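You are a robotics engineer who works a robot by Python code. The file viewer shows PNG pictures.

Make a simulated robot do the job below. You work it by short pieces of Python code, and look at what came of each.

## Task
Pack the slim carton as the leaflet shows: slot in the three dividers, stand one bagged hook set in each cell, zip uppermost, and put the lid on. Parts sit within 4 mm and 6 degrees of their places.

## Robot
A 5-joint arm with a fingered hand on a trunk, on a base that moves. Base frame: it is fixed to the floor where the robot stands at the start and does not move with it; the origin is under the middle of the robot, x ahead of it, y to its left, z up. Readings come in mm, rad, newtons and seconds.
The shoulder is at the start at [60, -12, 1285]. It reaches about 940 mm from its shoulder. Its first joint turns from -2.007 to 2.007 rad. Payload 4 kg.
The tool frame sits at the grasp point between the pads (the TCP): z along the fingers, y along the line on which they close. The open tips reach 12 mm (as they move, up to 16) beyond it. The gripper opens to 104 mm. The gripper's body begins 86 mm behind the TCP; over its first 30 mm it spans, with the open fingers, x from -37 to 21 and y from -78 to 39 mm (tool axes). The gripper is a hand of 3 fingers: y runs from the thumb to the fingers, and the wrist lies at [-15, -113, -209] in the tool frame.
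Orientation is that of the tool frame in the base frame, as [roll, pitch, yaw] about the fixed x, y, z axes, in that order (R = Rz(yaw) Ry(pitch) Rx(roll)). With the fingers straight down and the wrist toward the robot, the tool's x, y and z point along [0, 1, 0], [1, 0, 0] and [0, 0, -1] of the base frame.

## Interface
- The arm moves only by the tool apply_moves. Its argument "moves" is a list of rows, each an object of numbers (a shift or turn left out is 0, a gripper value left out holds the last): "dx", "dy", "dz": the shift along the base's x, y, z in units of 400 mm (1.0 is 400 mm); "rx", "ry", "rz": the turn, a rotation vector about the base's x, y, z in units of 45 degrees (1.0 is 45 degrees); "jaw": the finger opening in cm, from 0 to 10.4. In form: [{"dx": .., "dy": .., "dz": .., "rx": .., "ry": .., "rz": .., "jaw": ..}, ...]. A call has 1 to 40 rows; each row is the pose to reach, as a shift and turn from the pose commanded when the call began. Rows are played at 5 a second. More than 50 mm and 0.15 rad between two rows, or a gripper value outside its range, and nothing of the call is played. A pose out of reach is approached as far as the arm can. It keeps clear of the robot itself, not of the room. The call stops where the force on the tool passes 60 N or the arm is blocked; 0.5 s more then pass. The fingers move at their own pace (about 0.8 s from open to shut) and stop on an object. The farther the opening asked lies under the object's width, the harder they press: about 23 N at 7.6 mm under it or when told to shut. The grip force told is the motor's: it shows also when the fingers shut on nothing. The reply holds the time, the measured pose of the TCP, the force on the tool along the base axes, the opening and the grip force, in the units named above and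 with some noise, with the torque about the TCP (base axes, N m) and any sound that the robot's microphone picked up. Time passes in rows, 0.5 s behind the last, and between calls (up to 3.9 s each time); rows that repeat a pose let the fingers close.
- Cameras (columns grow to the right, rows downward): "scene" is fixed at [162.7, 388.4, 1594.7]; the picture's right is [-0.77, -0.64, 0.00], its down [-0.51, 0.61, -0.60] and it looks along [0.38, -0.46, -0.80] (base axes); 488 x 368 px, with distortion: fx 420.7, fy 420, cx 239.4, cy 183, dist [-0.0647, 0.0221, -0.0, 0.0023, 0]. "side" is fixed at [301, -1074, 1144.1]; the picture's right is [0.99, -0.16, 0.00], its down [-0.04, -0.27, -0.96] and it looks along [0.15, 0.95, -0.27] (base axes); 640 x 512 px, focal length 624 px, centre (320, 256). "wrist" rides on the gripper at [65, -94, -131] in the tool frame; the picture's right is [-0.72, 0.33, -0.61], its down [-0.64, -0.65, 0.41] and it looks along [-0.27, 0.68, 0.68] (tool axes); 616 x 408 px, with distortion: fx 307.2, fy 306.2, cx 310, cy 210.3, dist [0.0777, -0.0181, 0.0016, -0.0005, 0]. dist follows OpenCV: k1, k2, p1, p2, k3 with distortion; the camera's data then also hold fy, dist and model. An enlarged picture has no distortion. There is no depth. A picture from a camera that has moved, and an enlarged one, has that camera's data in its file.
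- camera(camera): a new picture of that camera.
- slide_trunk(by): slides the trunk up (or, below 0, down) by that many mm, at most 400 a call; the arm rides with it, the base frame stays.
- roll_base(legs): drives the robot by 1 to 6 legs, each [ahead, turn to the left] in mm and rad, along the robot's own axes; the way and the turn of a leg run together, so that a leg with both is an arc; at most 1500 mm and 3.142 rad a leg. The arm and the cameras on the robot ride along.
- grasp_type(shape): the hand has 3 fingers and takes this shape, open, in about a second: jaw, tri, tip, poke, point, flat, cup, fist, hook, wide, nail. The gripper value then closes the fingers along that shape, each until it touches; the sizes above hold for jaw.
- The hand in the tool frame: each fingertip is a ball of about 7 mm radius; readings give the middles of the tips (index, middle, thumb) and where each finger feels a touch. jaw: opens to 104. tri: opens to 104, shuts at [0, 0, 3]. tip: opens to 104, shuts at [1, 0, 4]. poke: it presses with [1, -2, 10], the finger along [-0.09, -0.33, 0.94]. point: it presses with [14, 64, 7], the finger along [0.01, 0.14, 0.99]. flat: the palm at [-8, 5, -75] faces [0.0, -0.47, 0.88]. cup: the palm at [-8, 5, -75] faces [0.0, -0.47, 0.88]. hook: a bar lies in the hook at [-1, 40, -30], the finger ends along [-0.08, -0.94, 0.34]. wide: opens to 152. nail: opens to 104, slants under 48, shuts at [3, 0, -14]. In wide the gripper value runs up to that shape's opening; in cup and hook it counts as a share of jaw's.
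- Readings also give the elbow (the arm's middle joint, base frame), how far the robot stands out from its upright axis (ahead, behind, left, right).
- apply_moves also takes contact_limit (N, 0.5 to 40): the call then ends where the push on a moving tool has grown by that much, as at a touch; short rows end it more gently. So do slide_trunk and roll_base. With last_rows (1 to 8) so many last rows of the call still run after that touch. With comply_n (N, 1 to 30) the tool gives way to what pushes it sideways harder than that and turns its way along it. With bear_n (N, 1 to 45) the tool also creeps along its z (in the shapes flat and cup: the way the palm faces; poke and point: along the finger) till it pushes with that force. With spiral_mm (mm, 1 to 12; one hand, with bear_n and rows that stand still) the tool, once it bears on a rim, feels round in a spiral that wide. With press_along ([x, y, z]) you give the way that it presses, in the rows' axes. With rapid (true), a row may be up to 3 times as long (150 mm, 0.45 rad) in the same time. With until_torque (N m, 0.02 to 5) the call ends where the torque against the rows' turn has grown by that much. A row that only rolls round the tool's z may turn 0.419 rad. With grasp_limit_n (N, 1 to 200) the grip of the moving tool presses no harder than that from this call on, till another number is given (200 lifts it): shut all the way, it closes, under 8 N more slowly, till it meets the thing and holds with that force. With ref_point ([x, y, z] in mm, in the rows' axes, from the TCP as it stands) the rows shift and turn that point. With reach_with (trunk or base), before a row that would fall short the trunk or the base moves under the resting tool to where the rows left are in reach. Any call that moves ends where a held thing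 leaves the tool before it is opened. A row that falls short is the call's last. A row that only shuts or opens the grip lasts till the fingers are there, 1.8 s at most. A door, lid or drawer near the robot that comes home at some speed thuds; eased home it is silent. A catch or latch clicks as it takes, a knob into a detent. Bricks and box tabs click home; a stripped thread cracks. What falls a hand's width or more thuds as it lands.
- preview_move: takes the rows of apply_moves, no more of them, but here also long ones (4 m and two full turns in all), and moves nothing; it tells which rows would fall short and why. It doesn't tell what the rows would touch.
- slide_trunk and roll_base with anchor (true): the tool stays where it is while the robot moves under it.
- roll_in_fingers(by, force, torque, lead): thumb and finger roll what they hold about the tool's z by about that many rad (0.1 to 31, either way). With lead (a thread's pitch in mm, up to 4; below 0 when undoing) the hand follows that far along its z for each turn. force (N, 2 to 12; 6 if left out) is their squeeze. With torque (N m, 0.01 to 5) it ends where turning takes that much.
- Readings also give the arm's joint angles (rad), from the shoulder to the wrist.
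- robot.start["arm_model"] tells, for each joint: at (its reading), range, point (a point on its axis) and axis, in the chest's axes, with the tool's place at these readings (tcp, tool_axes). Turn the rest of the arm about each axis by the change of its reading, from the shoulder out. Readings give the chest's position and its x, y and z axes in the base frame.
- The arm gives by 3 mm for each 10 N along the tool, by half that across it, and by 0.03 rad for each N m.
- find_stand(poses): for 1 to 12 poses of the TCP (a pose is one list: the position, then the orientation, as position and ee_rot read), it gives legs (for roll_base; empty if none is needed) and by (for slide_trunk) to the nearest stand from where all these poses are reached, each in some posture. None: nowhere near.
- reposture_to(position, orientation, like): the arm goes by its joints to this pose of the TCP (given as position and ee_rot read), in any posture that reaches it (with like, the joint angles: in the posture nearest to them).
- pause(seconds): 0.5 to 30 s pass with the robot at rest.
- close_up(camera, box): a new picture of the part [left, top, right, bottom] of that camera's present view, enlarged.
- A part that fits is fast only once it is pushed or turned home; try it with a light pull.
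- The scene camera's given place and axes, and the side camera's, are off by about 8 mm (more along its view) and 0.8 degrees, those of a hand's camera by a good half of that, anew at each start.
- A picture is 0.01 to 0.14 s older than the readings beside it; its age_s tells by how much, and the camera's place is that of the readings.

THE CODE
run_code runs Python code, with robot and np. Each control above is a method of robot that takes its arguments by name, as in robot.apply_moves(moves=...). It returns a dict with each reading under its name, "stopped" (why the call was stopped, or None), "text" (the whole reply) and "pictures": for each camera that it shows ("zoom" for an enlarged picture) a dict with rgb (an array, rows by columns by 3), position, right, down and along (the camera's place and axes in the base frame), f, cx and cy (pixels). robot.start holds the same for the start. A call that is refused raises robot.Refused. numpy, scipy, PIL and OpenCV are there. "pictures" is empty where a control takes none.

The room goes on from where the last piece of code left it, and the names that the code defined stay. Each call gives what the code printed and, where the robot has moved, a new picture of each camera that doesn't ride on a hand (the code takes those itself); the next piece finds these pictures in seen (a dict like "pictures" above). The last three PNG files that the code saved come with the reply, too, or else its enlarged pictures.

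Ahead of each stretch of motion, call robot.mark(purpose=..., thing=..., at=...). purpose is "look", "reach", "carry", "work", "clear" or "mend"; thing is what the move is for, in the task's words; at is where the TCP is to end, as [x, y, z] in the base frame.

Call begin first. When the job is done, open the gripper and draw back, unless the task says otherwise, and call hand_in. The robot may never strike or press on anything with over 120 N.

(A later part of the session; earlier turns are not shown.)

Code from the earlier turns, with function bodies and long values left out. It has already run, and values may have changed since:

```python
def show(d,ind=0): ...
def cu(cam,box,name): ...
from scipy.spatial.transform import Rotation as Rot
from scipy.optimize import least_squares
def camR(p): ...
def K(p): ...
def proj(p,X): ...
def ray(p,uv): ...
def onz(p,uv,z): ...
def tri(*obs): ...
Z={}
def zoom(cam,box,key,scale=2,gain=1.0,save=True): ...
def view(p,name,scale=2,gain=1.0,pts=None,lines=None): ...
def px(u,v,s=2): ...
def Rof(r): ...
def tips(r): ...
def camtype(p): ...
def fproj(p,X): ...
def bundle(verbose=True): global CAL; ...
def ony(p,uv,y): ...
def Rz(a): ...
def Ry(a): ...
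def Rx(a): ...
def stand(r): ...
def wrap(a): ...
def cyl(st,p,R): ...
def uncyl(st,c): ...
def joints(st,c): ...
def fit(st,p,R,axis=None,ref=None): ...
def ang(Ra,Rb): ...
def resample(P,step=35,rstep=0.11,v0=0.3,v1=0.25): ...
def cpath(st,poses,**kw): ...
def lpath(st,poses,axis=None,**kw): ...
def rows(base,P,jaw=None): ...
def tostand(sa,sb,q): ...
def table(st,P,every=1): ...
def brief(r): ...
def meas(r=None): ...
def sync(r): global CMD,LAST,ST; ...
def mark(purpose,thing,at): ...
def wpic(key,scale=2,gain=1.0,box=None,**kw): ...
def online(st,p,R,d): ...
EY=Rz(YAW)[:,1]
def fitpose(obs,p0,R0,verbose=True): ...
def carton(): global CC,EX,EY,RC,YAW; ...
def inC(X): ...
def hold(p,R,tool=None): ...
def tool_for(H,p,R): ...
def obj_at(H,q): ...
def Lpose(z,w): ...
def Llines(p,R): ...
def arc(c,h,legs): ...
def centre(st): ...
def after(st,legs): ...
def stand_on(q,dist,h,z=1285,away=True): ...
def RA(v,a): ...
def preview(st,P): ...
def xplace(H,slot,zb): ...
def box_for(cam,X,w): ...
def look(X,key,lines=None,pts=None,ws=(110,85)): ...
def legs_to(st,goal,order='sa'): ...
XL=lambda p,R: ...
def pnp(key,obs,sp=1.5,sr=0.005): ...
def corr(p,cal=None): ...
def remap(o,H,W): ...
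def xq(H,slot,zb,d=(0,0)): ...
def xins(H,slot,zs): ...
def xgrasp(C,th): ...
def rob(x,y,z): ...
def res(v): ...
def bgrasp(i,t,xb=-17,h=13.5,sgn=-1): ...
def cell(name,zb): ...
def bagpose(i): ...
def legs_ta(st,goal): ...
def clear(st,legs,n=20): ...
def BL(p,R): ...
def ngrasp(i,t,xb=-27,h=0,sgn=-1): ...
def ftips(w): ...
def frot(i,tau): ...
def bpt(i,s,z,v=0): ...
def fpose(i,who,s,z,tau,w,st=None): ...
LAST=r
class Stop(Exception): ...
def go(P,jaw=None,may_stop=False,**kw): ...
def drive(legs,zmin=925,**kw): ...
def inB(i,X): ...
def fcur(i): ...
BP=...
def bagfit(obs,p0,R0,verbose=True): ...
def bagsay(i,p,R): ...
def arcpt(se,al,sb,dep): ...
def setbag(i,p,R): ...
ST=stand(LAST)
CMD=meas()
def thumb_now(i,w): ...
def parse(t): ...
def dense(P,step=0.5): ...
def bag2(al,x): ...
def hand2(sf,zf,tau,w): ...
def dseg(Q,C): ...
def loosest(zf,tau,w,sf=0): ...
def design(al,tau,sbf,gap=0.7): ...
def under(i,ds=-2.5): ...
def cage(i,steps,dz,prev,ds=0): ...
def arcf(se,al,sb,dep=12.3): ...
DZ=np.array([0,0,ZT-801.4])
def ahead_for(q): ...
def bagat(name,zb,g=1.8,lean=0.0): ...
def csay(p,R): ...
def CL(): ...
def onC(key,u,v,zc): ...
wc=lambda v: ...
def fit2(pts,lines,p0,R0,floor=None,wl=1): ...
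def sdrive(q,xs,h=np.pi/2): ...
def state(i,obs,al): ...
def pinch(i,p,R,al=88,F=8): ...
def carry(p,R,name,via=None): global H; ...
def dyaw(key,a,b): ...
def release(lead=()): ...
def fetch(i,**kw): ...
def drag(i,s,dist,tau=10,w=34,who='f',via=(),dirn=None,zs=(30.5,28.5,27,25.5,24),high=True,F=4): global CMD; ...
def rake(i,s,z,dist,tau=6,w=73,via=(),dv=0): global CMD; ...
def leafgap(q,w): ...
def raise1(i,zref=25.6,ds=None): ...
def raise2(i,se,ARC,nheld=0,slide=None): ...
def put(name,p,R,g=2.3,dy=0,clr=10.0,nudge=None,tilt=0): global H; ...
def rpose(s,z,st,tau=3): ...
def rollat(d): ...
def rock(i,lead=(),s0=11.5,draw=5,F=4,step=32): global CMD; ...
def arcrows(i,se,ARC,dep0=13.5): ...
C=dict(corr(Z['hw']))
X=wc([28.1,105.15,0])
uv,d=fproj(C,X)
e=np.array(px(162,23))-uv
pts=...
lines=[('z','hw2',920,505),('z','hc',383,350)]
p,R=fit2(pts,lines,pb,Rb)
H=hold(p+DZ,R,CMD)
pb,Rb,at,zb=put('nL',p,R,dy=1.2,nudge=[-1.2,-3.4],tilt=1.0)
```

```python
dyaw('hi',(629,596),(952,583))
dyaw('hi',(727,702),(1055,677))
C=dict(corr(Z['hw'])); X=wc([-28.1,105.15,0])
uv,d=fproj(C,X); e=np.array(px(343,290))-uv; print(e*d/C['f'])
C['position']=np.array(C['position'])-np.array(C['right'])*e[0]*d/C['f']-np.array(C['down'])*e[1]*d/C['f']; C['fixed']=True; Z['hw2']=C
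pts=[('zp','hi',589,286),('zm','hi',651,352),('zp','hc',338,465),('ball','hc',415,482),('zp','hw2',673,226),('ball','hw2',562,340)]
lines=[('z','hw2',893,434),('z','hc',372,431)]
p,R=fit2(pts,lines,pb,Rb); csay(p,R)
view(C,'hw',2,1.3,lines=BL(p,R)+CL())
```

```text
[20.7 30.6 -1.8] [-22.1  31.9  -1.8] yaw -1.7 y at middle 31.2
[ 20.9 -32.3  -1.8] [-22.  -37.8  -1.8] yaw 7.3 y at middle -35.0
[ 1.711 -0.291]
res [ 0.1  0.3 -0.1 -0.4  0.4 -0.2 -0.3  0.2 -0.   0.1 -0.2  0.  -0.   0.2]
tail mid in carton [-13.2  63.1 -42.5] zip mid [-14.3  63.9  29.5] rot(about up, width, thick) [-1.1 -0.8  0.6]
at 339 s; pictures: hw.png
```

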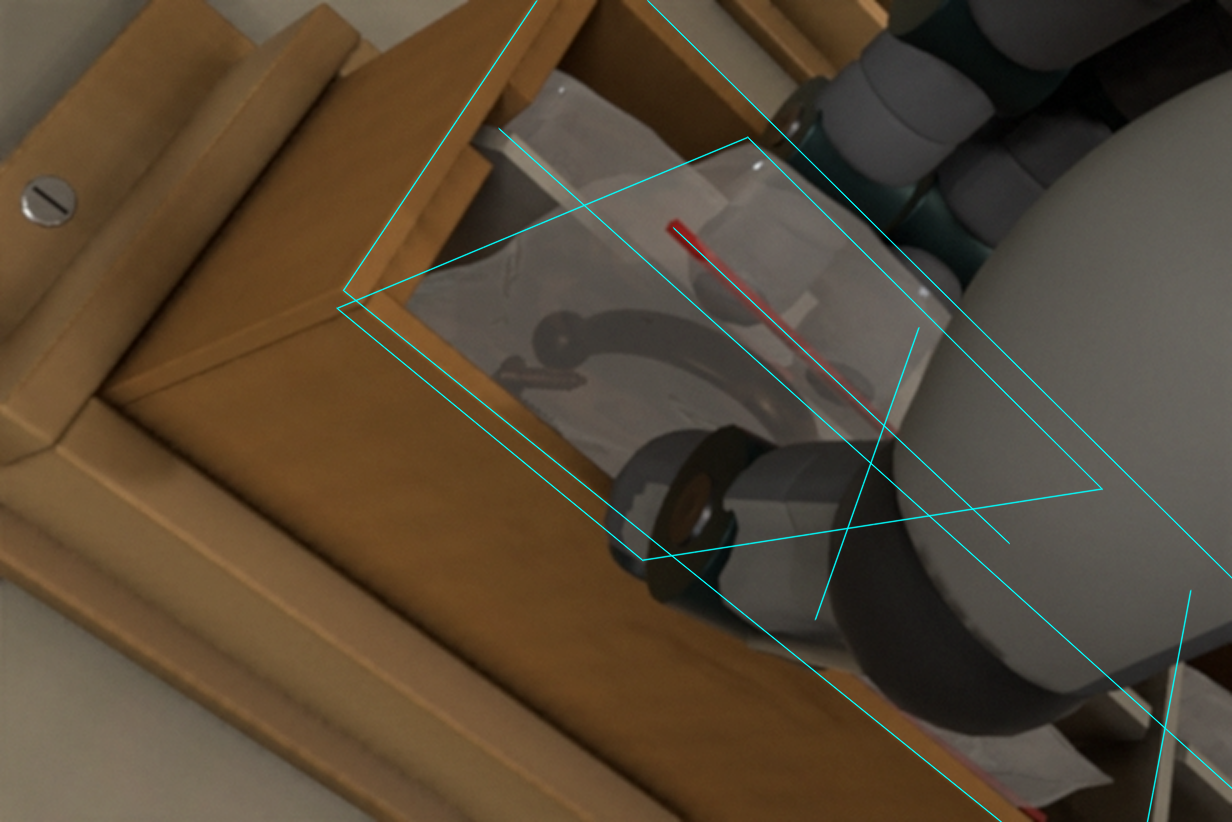

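```python
release([at(zb-1,-3.2)[:2]])
look(wc([0,20,0]),'h',ws=(75,140))
wpic('hw',gain=1.3,box=[140,190,440,390])
```

```text
None [0.6, 0.8, -0.9] None
at 342 s; pictures: scene, side, hi.png, hc.png, hw.png
```

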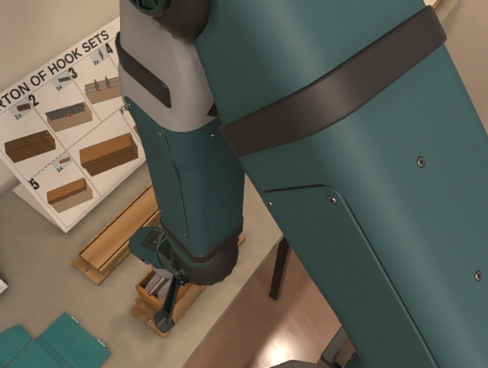

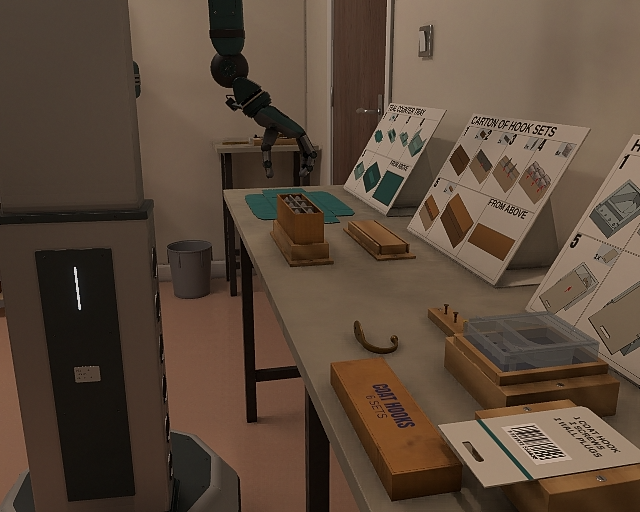

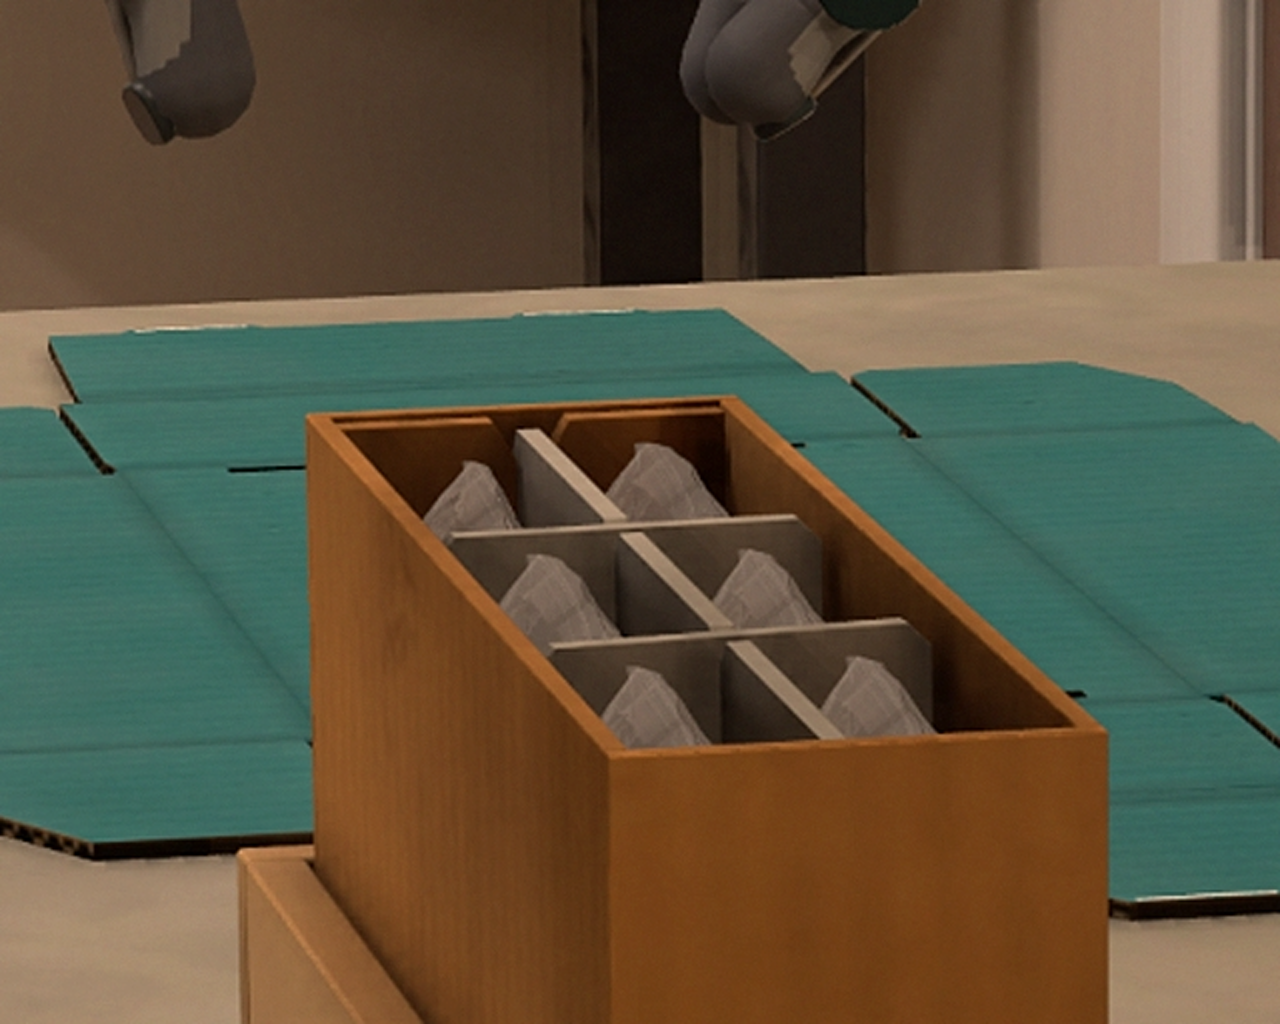

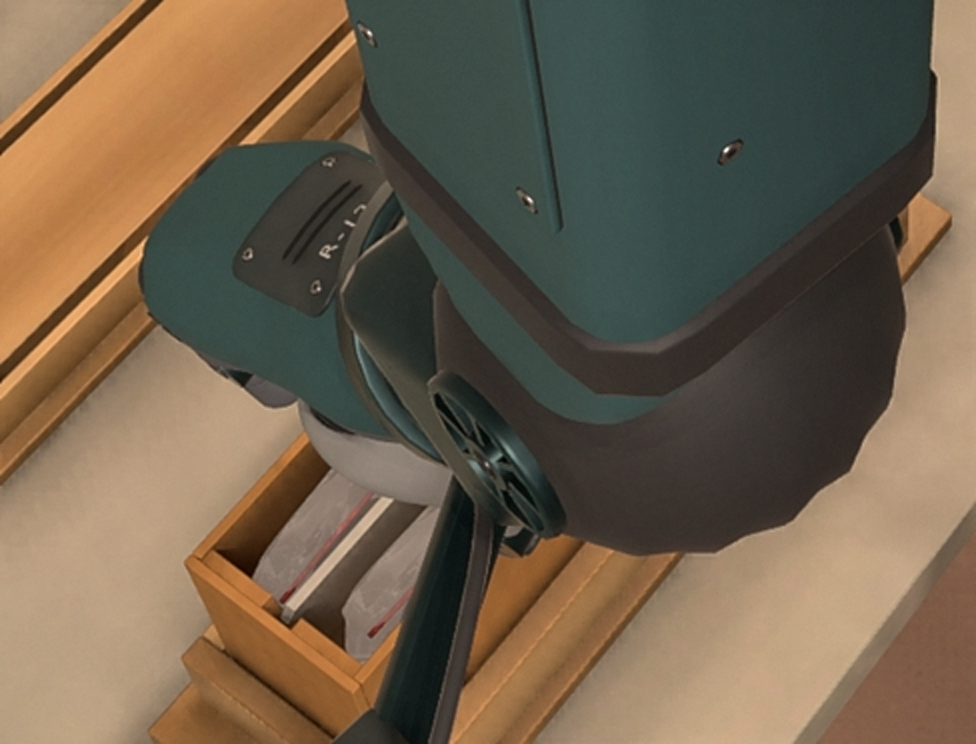

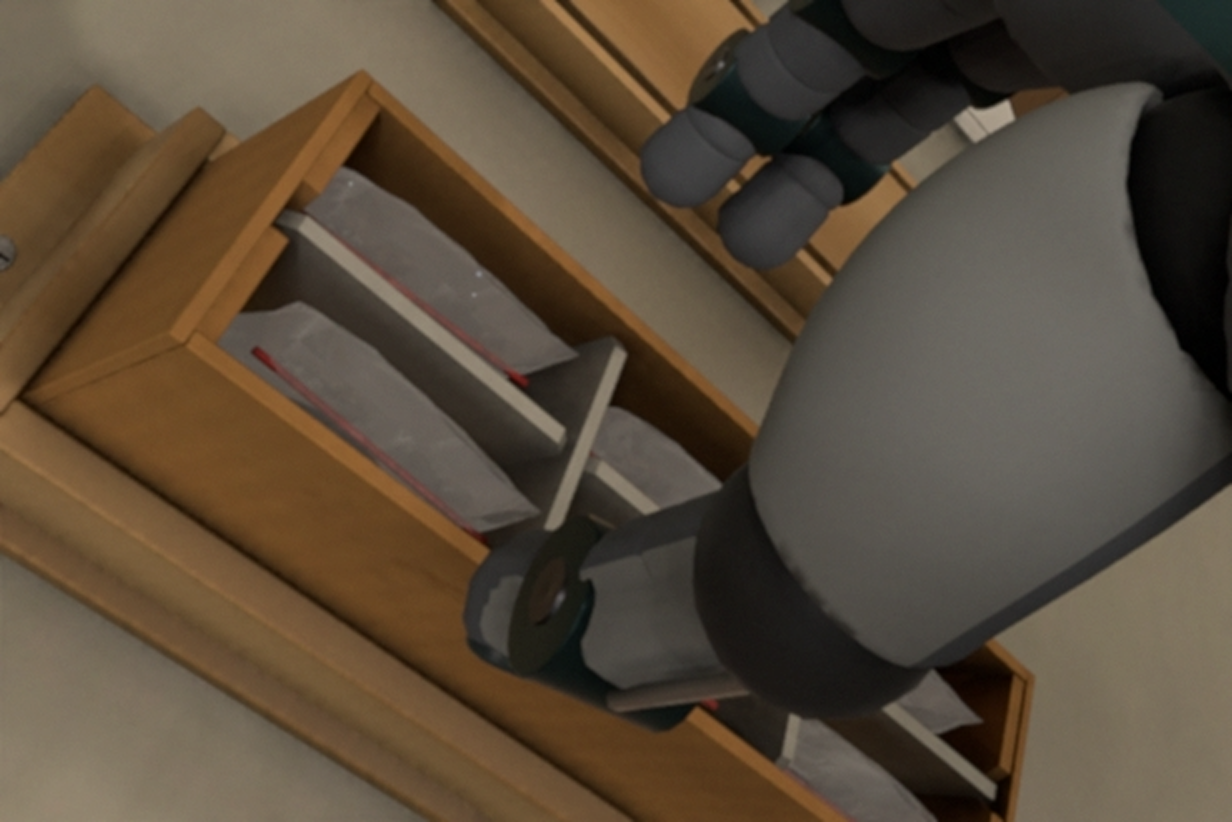

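```python
def fixcam(key,obs,lines=()):
    C0=dict(corr(Z[key])); B0=np.array([C0['right'],C0['down'],C0['along']])
    def mk(x):
        B=B0@Rot.from_rotvec(x[3:]).as_matrix().T
        return dict(C0,position=np.array(C0['position'])+x[:3],right=B[0],down=B[1],along=B[2],fixed=True)
    def res(x):
        C=mk(x); r=[]
        for X,u,v in obs:
            uv,d=fproj(C,wc(X)); r+=list((uv-px(u,v))*d/C['f'])
        for Xa,Xb,u,v in lines:
            A,d=fproj(C,wc(Xa));B,_=fproj(C,wc(Xb)); t=(B-A)/np.linalg.norm(B-A); w=np.array(px(u,v))-A; r.append((t[0]*w[1]-t[1]*w[0])*d/C['f'])
        return np.r_[r,x[:3]*0.1,x[3:]*40]
    s=least_squares(res,np.zeros(6),x_scale=[1,1,1,.01,.01,.01]); print('cam',s.x[:3].round(1),np.degrees(s.x[3:]).round(2),'res',s.fun[:-6].round(1)); Z[key+'2']=mk(s.x); return Z[key+'2']
a,b=28.1,105.15
C=fixcam('hw',[([a,b,0],363,70),([-a,b,0],170,333),([a,-b,0],1033,676)],[([-a,b,0],[-a,-b,0],690,722)])
Ci=fixcam('hi',[([a,b,0],735,396),([-a,b,0],306,413),([a,-b,0],1108,729),([-a,-b,0],610,757)])
dyaw('hi2',(453,536),(795,517)); dyaw('hi2',(553,646),(903,620)); dyaw('hw2',(620,347),(552,525))
def bg(name): 
    p,R=bagat(name,-85.5,3); return p-DZ,R
p,R=fit2([('zp','hw2',256,351),('zp','hc',370,635),('em','hw2',539,513),('em','hi2',466,461)],[('z','hw2',480,538),('z','hc',405,597)],*bg('nL'),floor=-85.5); csay(p,R)
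p2,R2=fit2([('zm','hw2',526,384),('zp','hc',283,600),('em','hw2',577,356),('em','hi2',637,445)],[('z','hw2',340,240),('z','hc',372,497)],*bg('fL'),floor=-85.5); csay(p2,R2)
view(C,'hw',2,1.3,lines=BL(p,R)+BL(p2,R2)+CL())
```

```text
cam [-1.4 -0.2 -0.7] [-0.08  0.09  0.12] res [ 0.   0.  -0.1  0.  -0.   0.   0.1]
cam [0.6 1.  0.5] [-0.03 -0.01  0.03] res [-0.1 -0.1  0.1  0.1 -0.1  0.1  0.1 -0.2]
[20.9 31.9 -1.8] [-22.2  29.9  -1.8] yaw 2.7 y at middle 30.9
[ 20.6 -32.4  -1.8] [-22.2 -37.5  -1.8] yaw 6.8 y at middle -34.9
[21.8 33.7 -1.8] [-14.5  31.6  -1.8] yaw 3.3 y at middle 32.5
res [-1.  -0.5  0.1 -0.4  0.2  1.   0.3 -0.3  0.5  0.  -0.6]
tail mid in carton [  4.6  30.7 -76.4] zip mid [-14.1  62.5 -14.6] rot(about up, width, thick) [ -8.1 -17.5  25.4]
res [ 0.   1.  -1.1 -0.1 -1.4  1.3  2.6 -1.5 -1.  -0.2  0.2]
tail mid in carton [ 34.1  36.  -74.2] zip mid [ 11.5  69.8 -14.8] rot(about up, width, thick) [ -6.6 -20.8  27.4]
at 342 s; pictures: hw.png
```

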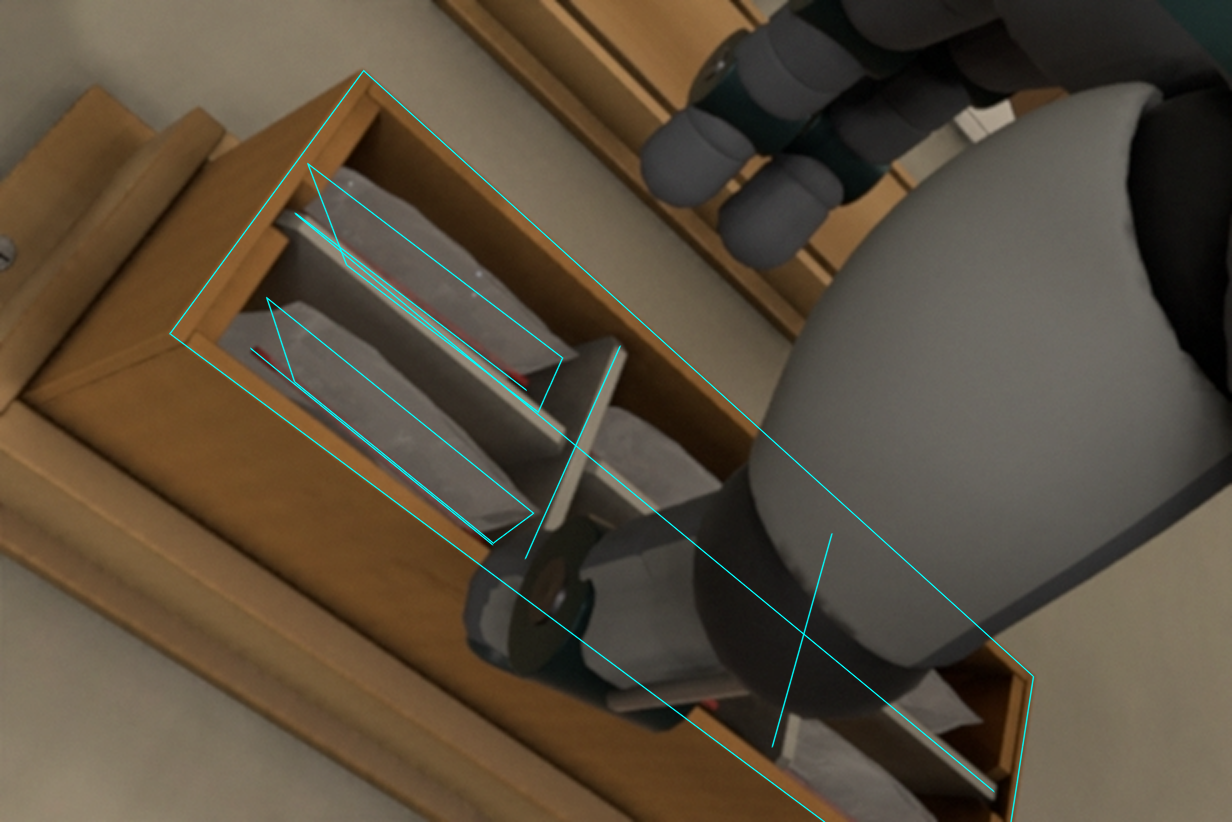

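```python
p,R=fit2([('zp','hw2',256,351),('zp','hc',370,635),('em','hw2',539,513),('ep','hi2',466,461)],[('z','hw2',480,538),('z','hc',405,597)],*bg('nL'),floor=-85.5); csay(p,R)
p2,R2=fit2([('zm','hw2',526,384),('zp','hc',283,600),('em','hw2',577,356),('ep','hi2',637,445)],[('z','hw2',340,240),('z','hc',372,497)],*bg('fL'),floor=-85.5); csay(p2,R2)
view(C,'hw',2,1.3,lines=BL(p,R)+BL(p2,R2)+CL())
print(cyl(ST,*CMD),ST,LAST['joint angles'])
```

```text
res [-0.1 -0.3  0.1  0.   0.3  0.1  0.  -0.1 -0.  -0.2 -0.3]
tail mid in carton [-11.   63.6 -85.7] zip mid [-14.6  62.7 -13.8] rot(about up, width, thick) [-2.3 -2.9 -0.8]
res [-0.4  0.1  0.1  0.2  0.4  0.2  0.3 -0.2 -0.4  0.6  0. ]
tail mid in carton [ 12.2  69.  -85.4] zip mid [ 11.1  69.2 -13.4] rot(about up, width, thick) [ 2.2 -0.9  0.1]
(array([  -0.123,  295.567, 1161.196,    2.502,   -0.211]), np.float64(1.9179278115186036e-11)) [  33.372  282.594 1284.824    1.56 ] [1.684, 0.721, 0.0, 2.398, 0.0, -0.621, -0.215]
at 342 s; pictures: hw.png
```

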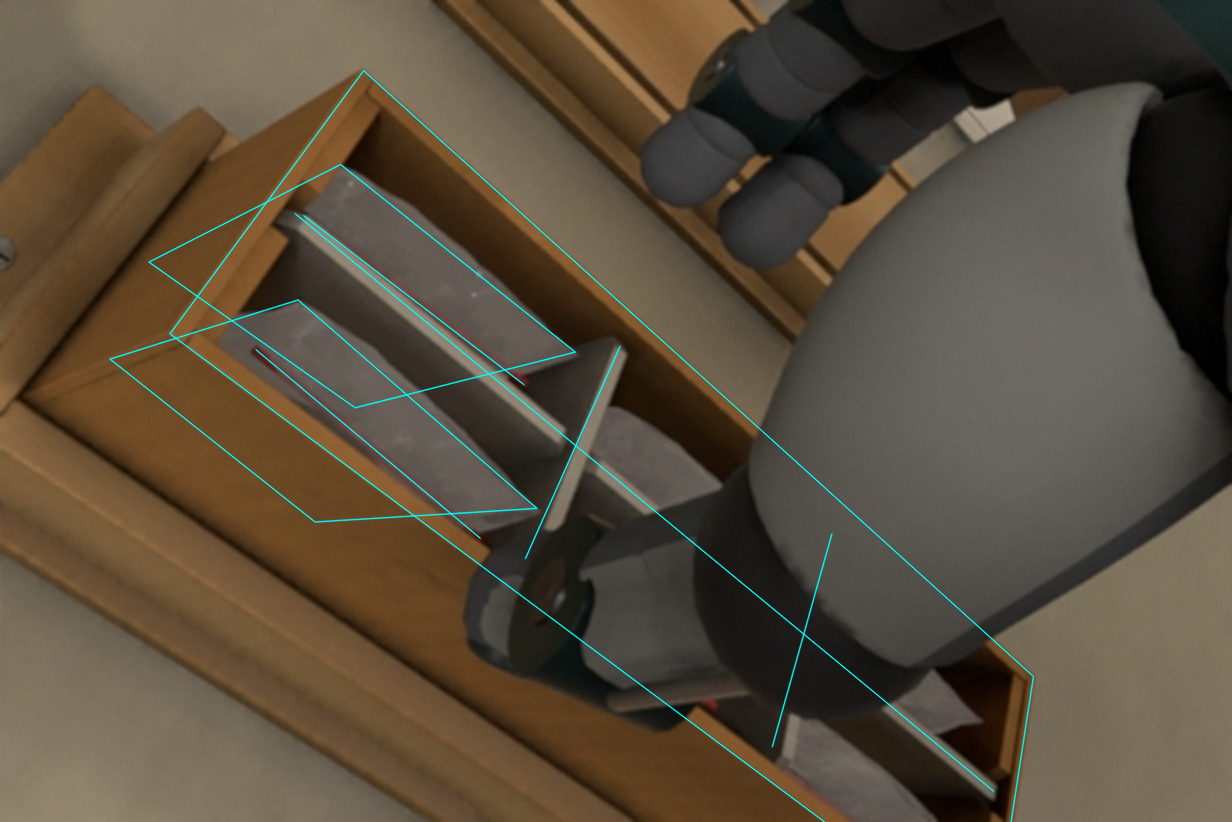

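```python
T=np.array(tips(LAST)); print([inC(t-DZ).round(1) for t in T], DZ, LAST['fingertips'])
C0=corr(Z['hw']); B0=np.array([C0['right'],C0['down'],C0['along']]); B1=np.array([C['right'],C['down'],C['along']])
for t in T:
    for off in (0*DZ,DZ):
        print(inC(np.array(C['position'])+B1.T@(B0@(t-off-np.array(C0['position'])))).round(1),end=' ')
    print()
wpic('hz',gain=1.6,box=[170,200,310,340]); 
view(Z['hi2'],'hi',2,1.8,pts=[t-DZ for t in T])
```

```text
[array([22.6, 68.8, 50.4]), array([21.4, 51.5, 52.8]), array([-48.4,  64. ,  52.5])] [ 0.   0.  -2.1] [[6.5, 34.5, 3.4], [-11.0, 33.8, 3.2], [-0.3, -36.3, 3.1]]
[21.1 68.8 47.5] [21.1 68.8 49.6] 
[20.  51.5 50. ] [20.  51.5 52.1] 
[-49.9  63.9  49.7] [-49.9  63.9  51.8] 
at 342 s; pictures: hz.png, hi.png
```

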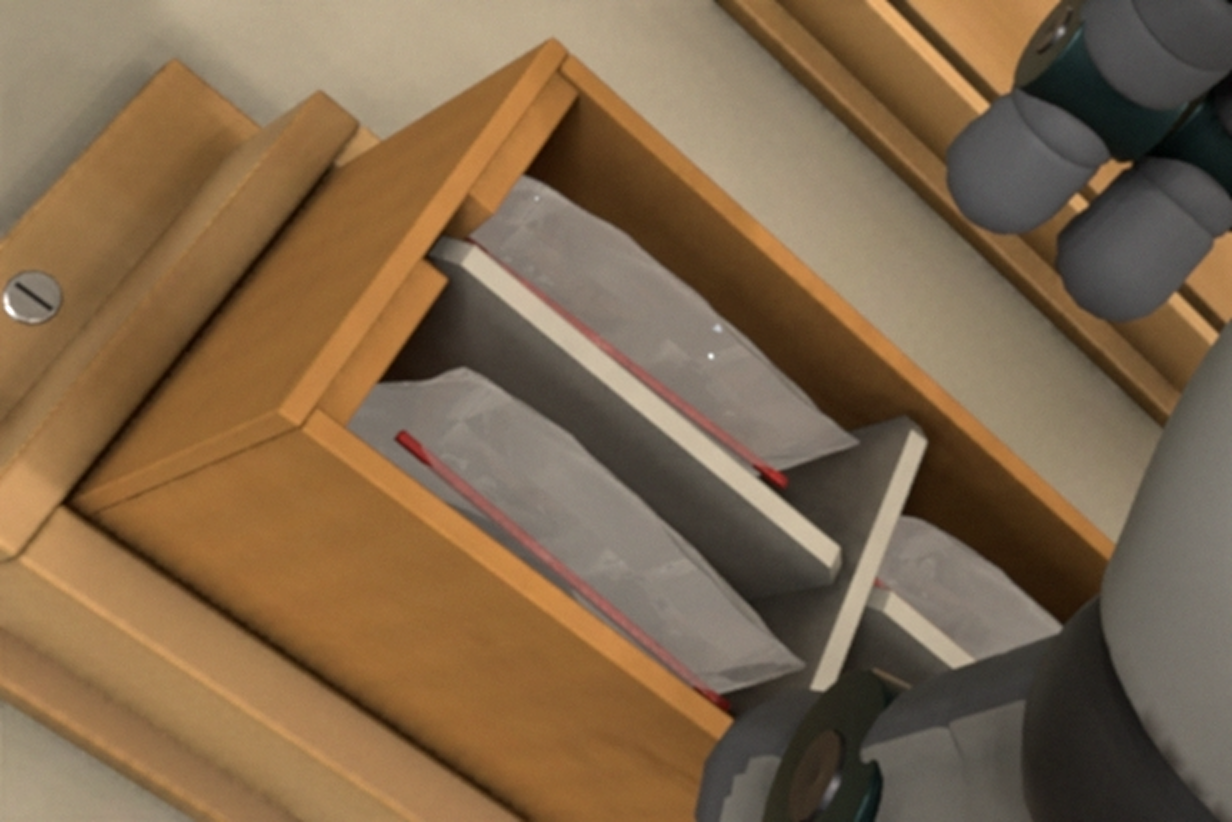

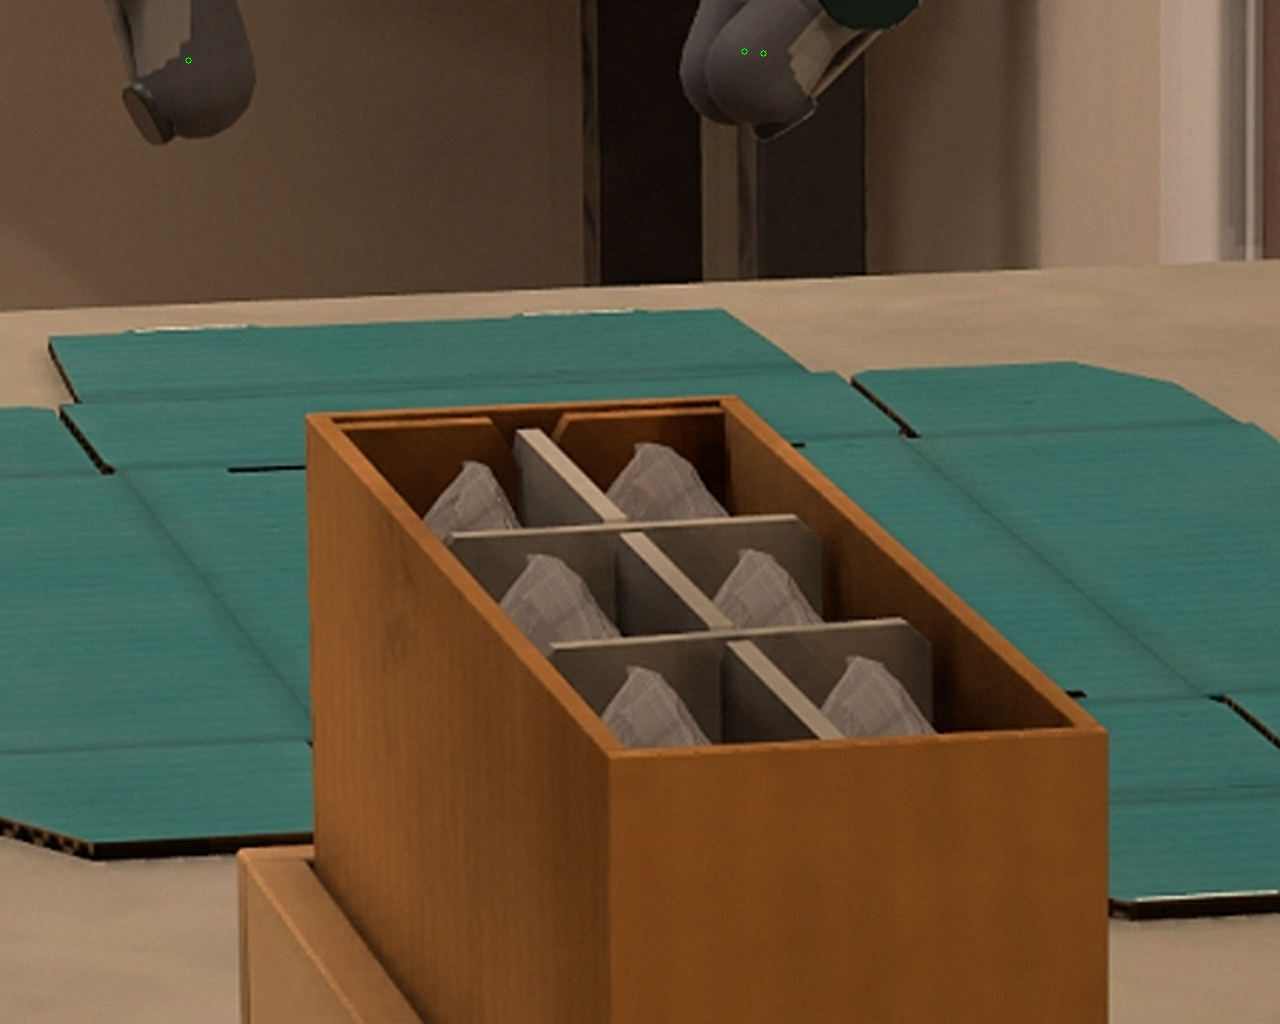

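```python
Cz=fixcam('hz',[([a,b,0],554,37),([-a,b,0],278,412)],[([-a,b,0],[-a,-b,0],718,740),([a,b,0],[a,-b,0],1110,540)])
for n,u,v,z in [('near in',320,408,0),('near in',733,716,0),('near out',303,428,0),('far in',560,72,0),('far in',1100,560,0),('far out',569,55,0),('end in',297,425,0),('end in',568,53,0),
  ('liner',447,280,-1.5),('liner',578,95,-1.5),('liner',345,427,-1.5),('liner',492,215,-1.5),('long',463,264,-1.8),('long',478,246,-1.8),('long',829,568,-1.8),('long',841,548,-1.8),('long2',883,608,-1.8),('long2',893,592,-1.8),('P',911,431,-1.8),('P',928,440,-1.8),('P',810,686,-1.8),('P',828,690,-1.8)]:
    print(n,onC('hz2',u,v,z).round(1))
```

```text
cam [-0.8 -0.4 -1.3] [-0.06  0.14  0.08] res [-0.  0.  0.  0.  0.  0.]
near in [-25.2 101.9   0. ]
near in [-24.9  42.2   0. ]
near out [-27.9 102.1   0. ]
far in [ 25.  102.1   0. ]
far in [24.4 -1.3  0. ]
far out [ 27.7 102.4   0. ]
end in [-28.  102.8   0. ]
end in [ 27.8 102.6   0. ]
liner [-4.6 98.3 -1.5]
liner [25.3 98.2 -1.5]
liner [-24.6  98.3  -1.5]
liner [ 5.2 98.4 -1.5]
long [-1.7 97.8 -1.8]
long [ 1.2 97.6 -1.8]
long [-2.  37.7 -1.8]
long [ 1.1 37.3 -1.8]
long2 [-1.6 28.  -1.8]
long2 [ 1.  27.5 -1.8]
P [20.9 34.9 -1.8]
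P [21.6 31.9 -1.8]
P [-15.6  33.2  -1.8]
P [-14.6  30.6  -1.8]
at 342 s; pictures: none, as the robot has not moved
```

```python
PNL,RNL=p,R
TH=np.array([-0.2,-36.0,3.0]); RT=CMD[1].copy()
def thumbat(X,R=None):
    R=RT if R is None else R; W=wc(X)+DZ
    return fit(ST,W-R@TH,R,axis=[0,0,1],ref=W)[:2]
rid=[inC(p+R@np.array(BP[k])) for k in('em','ep')]; print(rid)
xr=np.interp(42.5,[rid[0][1],rid[1][1]],[rid[0][0],rid[1][0]]); print(xr)
q=thumbat([xr-0.5,42.5,8.0])
mark('mend','bagged hook set',q[0])
P=lpath(ST,[CMD,thumbat([xr-8,46,26]),q],axis=[0,0,1],step=18)
r=go(P,quiet=True); print(r['force'],[inC(t-DZ).round(1) for t in tips(r)])
look(wc([-10,42,0]),'h',ws=(50,0),pts=[t-DZ for t in tips(r)])
wpic('hw',gain=1.5,box=[150,200,390,360])
```

```text
[array([-12.295,  32.333,  -5.592]), array([-10.007,  89.871,  -4.054])]
-11.890470950416837
[0.3, -0.5, -0.4] [array([59.3, 45. ,  5.3]), array([57.6, 27.7,  7.7]), array([-11.7,  42.8,   7.5])]
at 343 s; pictures: scene, side, hi.png, hw.png
```

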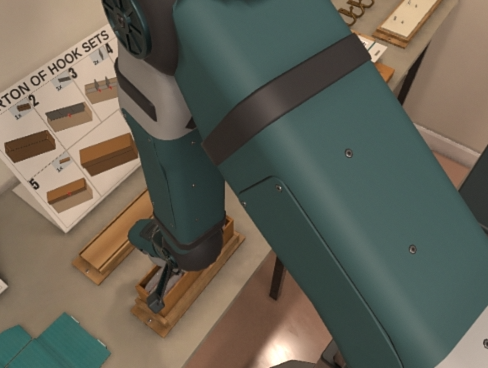

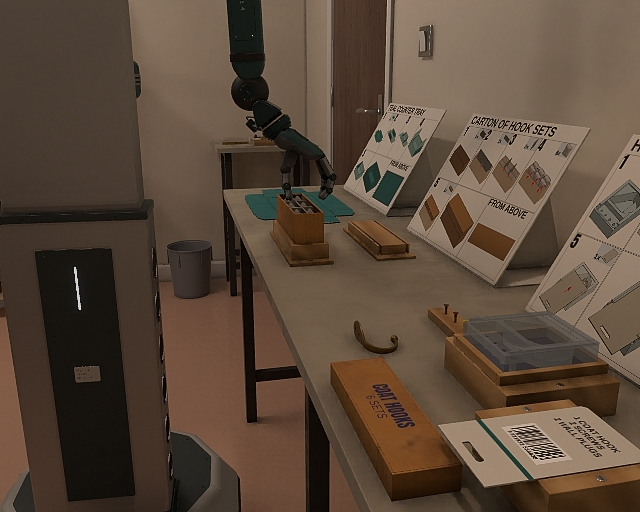

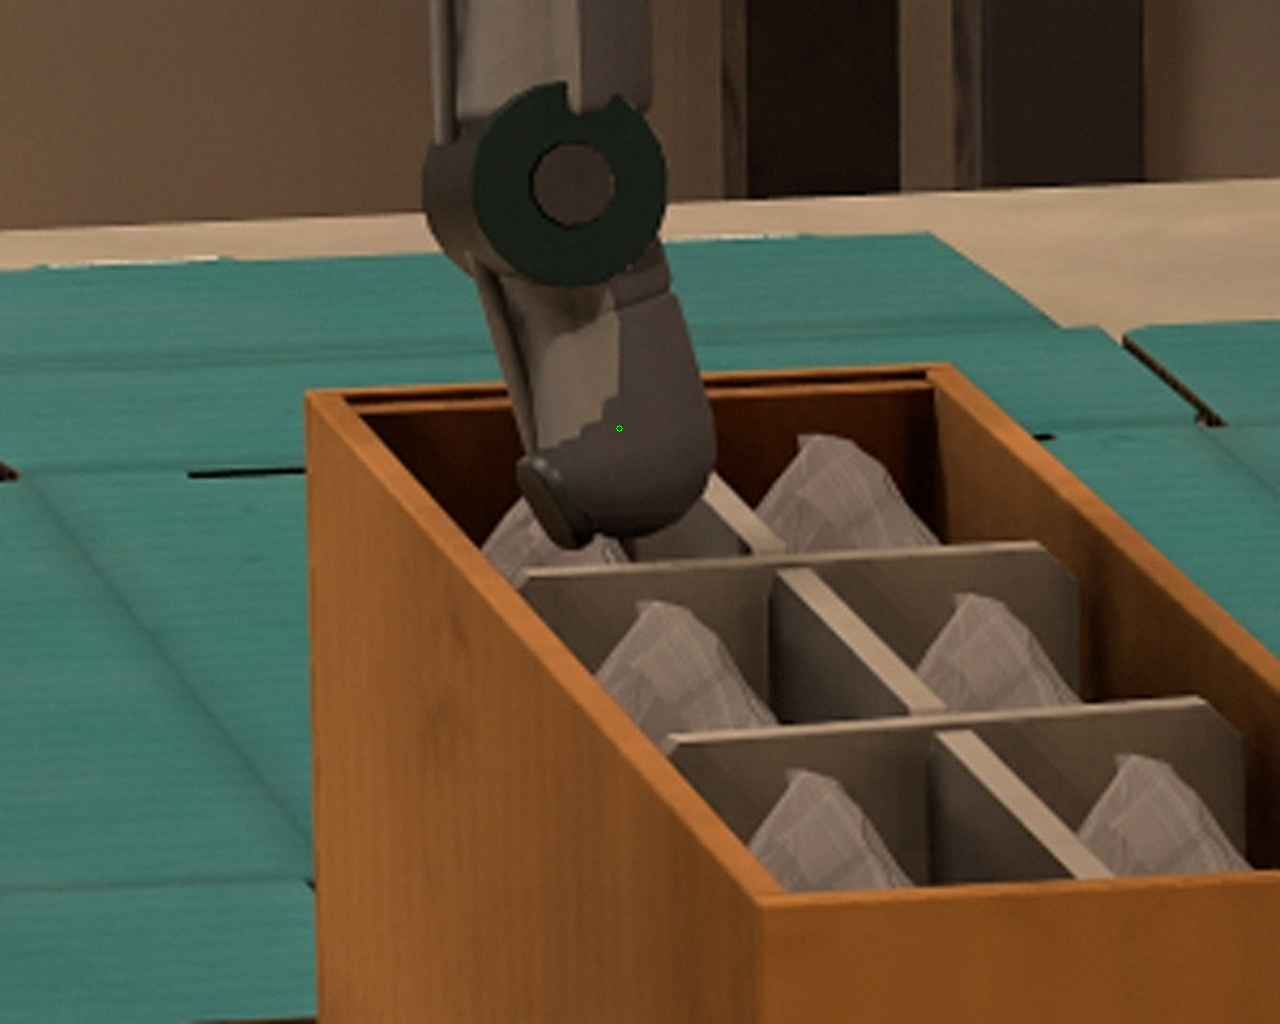

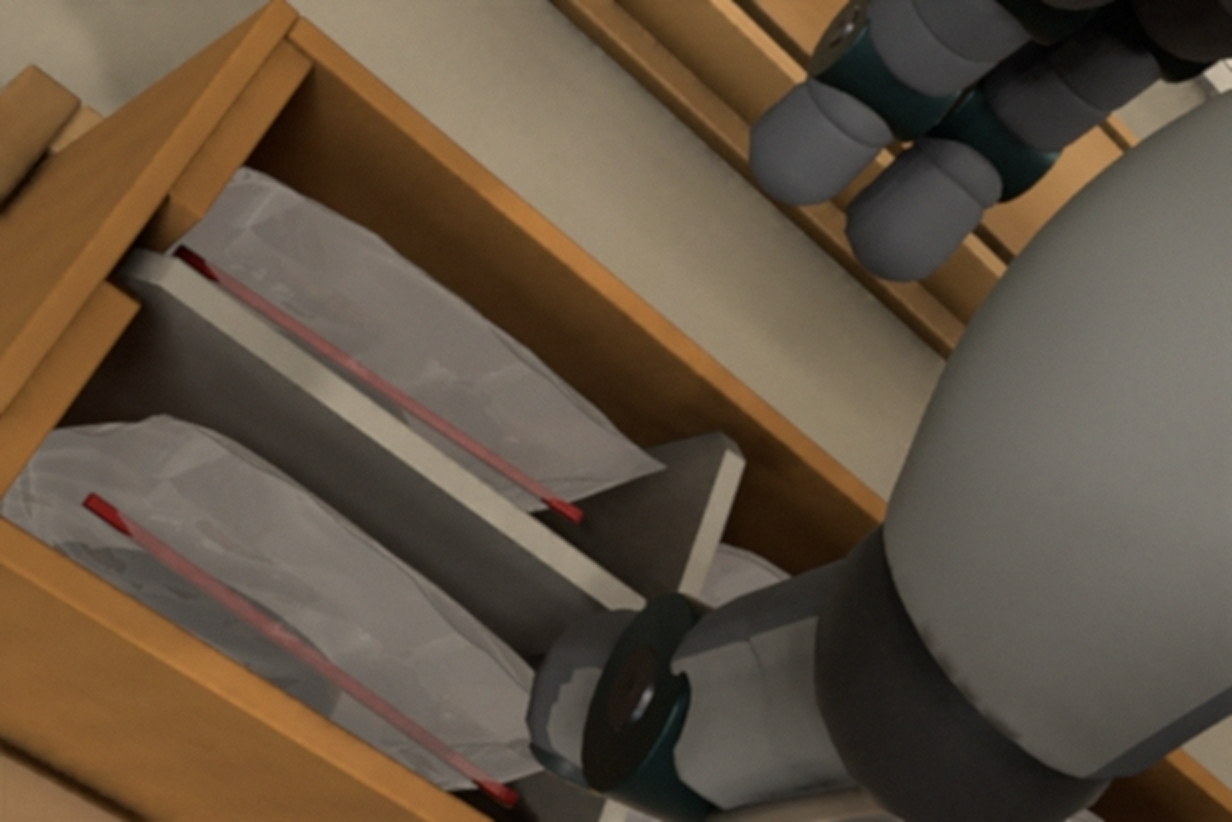

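```python
p0,R0=CMD
P=[(p0+[0,0,-z],R0) for z in (1.5,2.8,2.8,2.8,2.8)]+[fit(ST,p0+[0,0,-2.8]+EY*y,R0,axis=[0,0,1],ref=p0+R0@TH+EY*y)[:2] for y in (0.7,1.6,2.5,3.3,3.8,3.8)]
r=go(P,bear_n=2,quiet=True,may_stop=True); print(r['text'][:900]); CMD=meas(r); print([inC(t-DZ).round(1) for t in tips(r)])
look(wc([-10,42,0]),'h',ws=(50,0),pts=[t-DZ for t in tips(r)])
wpic('hw',gain=1.5,box=[150,200,390,360])
```

```text
time: 345.8
position: [477.2, 221.9, 902.1]
ee_rot: [-3.123, 0.126, 1.59]
force: [0.0, 0.5, 2.8]
wrist_torque: [0.01, 0.1, 0.0]
opening: 54.2
finger_force: 0.1
shape: jaw
fingertips: [[6.5, 34.5, 3.4], [-11.0, 33.8, 3.2], [0.0, -35.2, 2.7]]
touch: [-, -, [1.1, -37.3, 10.4]]
joint angles: [1.712, 0.899, 0.0, 2.211, 0.0, -0.607, -0.211]
elbow: [317.8, 238.1, 1466.8]
joints allow a turn about the tool's z of: [0.0, 0.0]
trunk travel left (down, up): [-798.0, 192.0]
robot x, y, heading: [30.1, 221.1, 1.561]
stands out: [286.0, 286.0, 326.0, 512.0]
chest position: [32.6, 223.0, 1284.8]
chest axes: [[0.0112, 0.9999, 0.0], [-0.9999, 0.0112, -0.0001], [-0.0001, 0.0, 1.0]]
stops so far: 1
[array([60.2, 48. ,  1.8]), array([58.6, 30.8,  4.2]), array([-9.7, 45.7,  4.6])]
at 346 s; pictures: scene, side, hi.png, hw.png
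```

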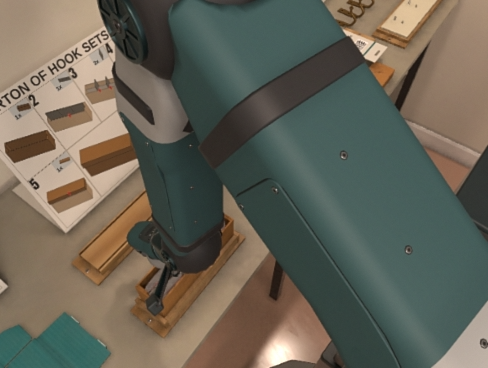

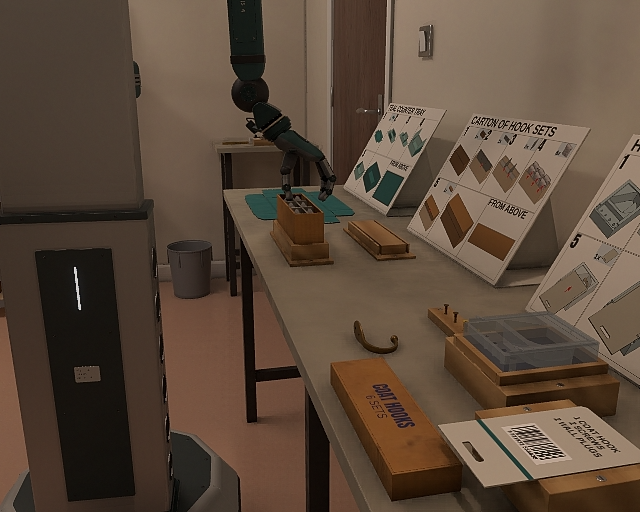

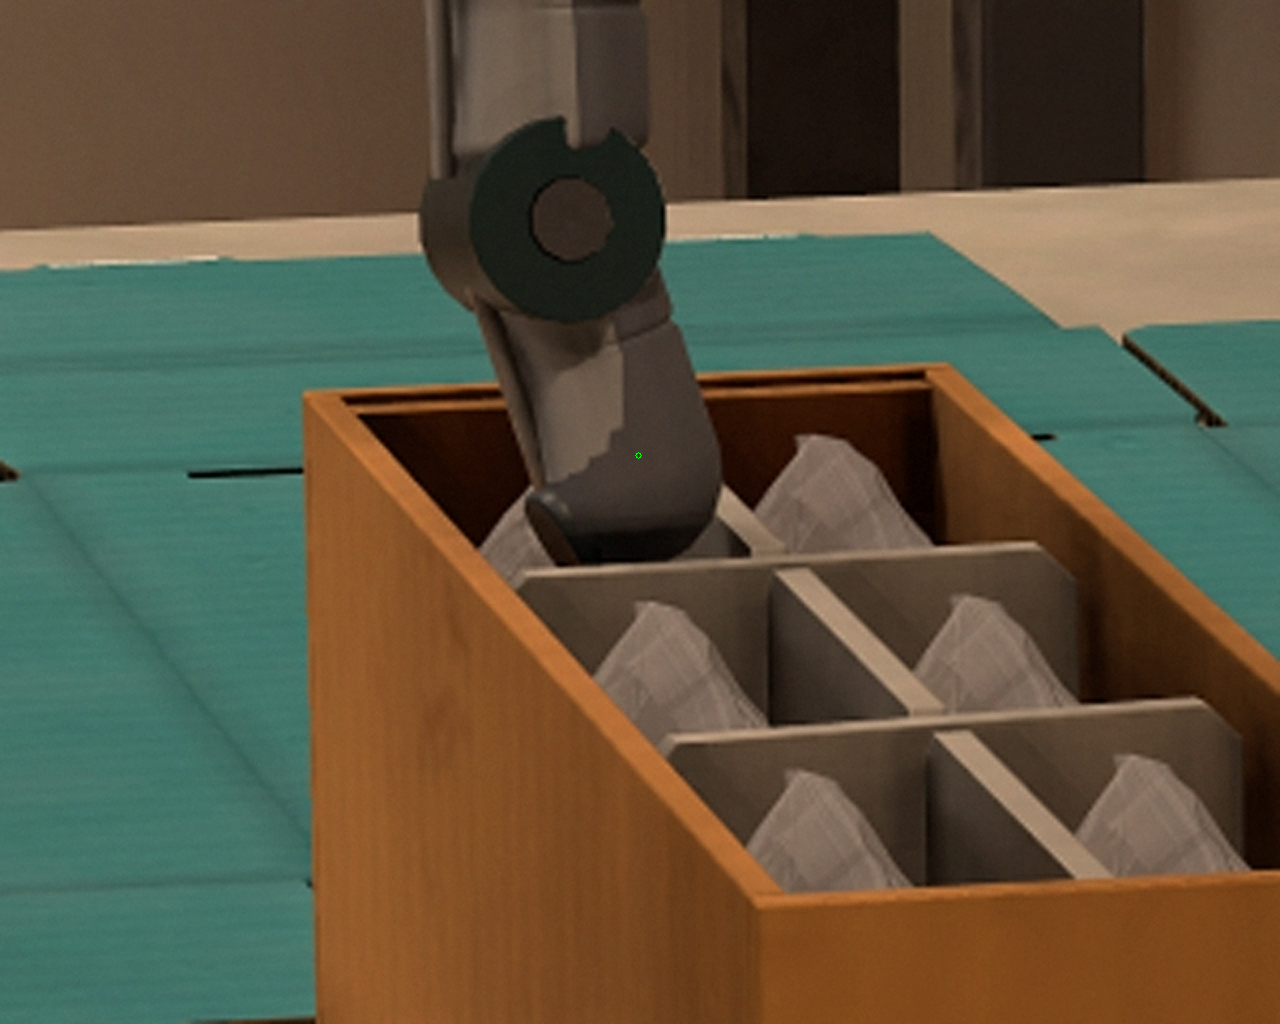

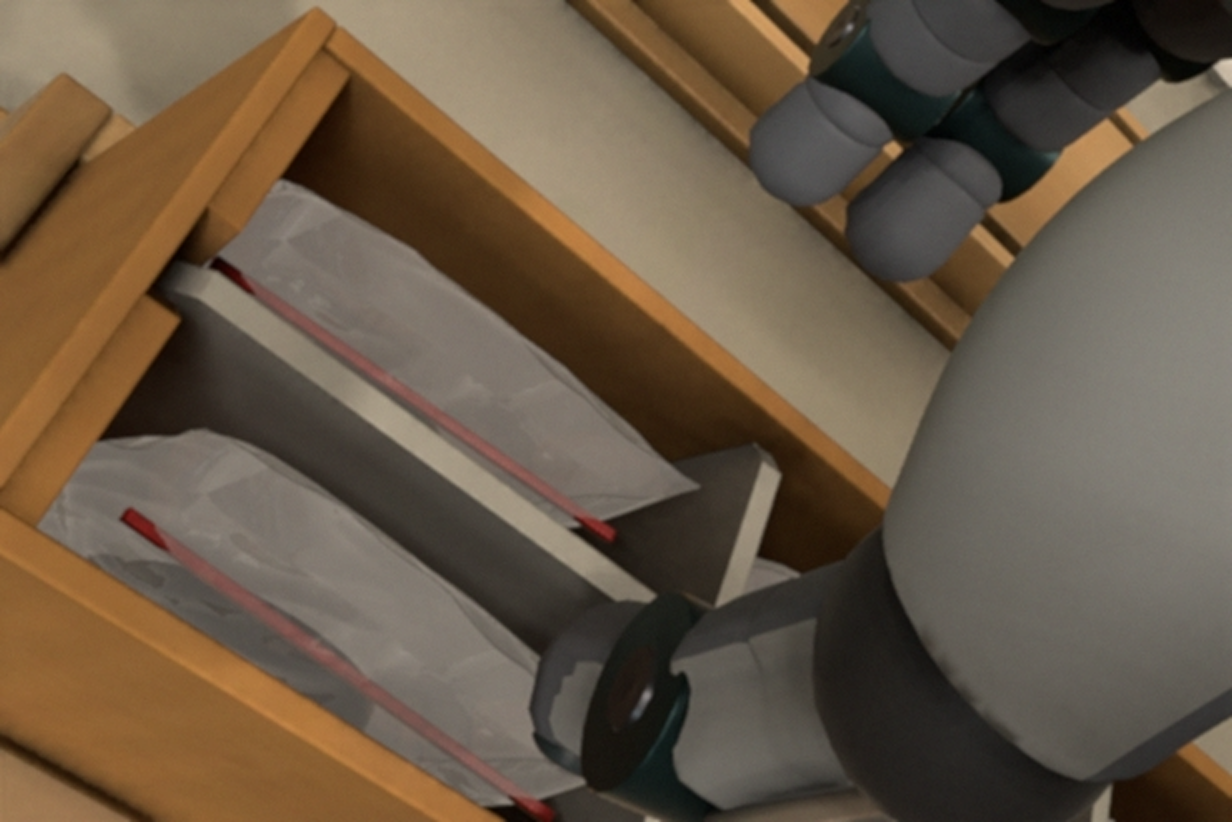

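```python
p0,R0=CMD
P=[fit(ST,p0+EY*y,R0,axis=[0,0,1],ref=p0+R0@TH+EY*y)[:2] for y in (0.8,1.7,2.6,3.4,3.4,3.4)]
r=go(P,bear_n=2,quiet=True,may_stop=True); print(r['text'][:420]); CMD=meas(r); print([inC(t-DZ).round(1) for t in tips(r)])
look(wc([-10,42,0]),'h',ws=(50,0),pts=[t-DZ for t in tips(r)])
wpic('hw',gain=1.5,box=[150,200,390,360])
```

```text
time: 347.4
position: [475.1, 224.8, 902.8]
ee_rot: [-3.123, 0.127, 1.599]
force: [0.6, -0.8, 2.6]
mean force: [0.09, -0.49, 1.95]
wrist_torque: [0.0, 0.04, 0.04]
opening: 55.0
finger_force: 0.0
shape: jaw
fingertips: [[6.5, 34.5, 3.4], [-11.0, 33.8, 3.2], [0.2, -35.4, 2.9]]
touch: [-, -, [0.6, -38.1, 10.0]]
joint angles: [1.702, 0.897, 0.0, 2.215, 0.0, -0.607, -0.213]
elbow: [318.9, 240.9, 1469.7]
joints allow a tur
[array([58.3, 51.4,  2.5]), array([56.8, 34.1,  4.9]), array([-11.8,  48.6,   5.1])]
at 347 s; pictures: scene, side, hi.png, hw.png
```

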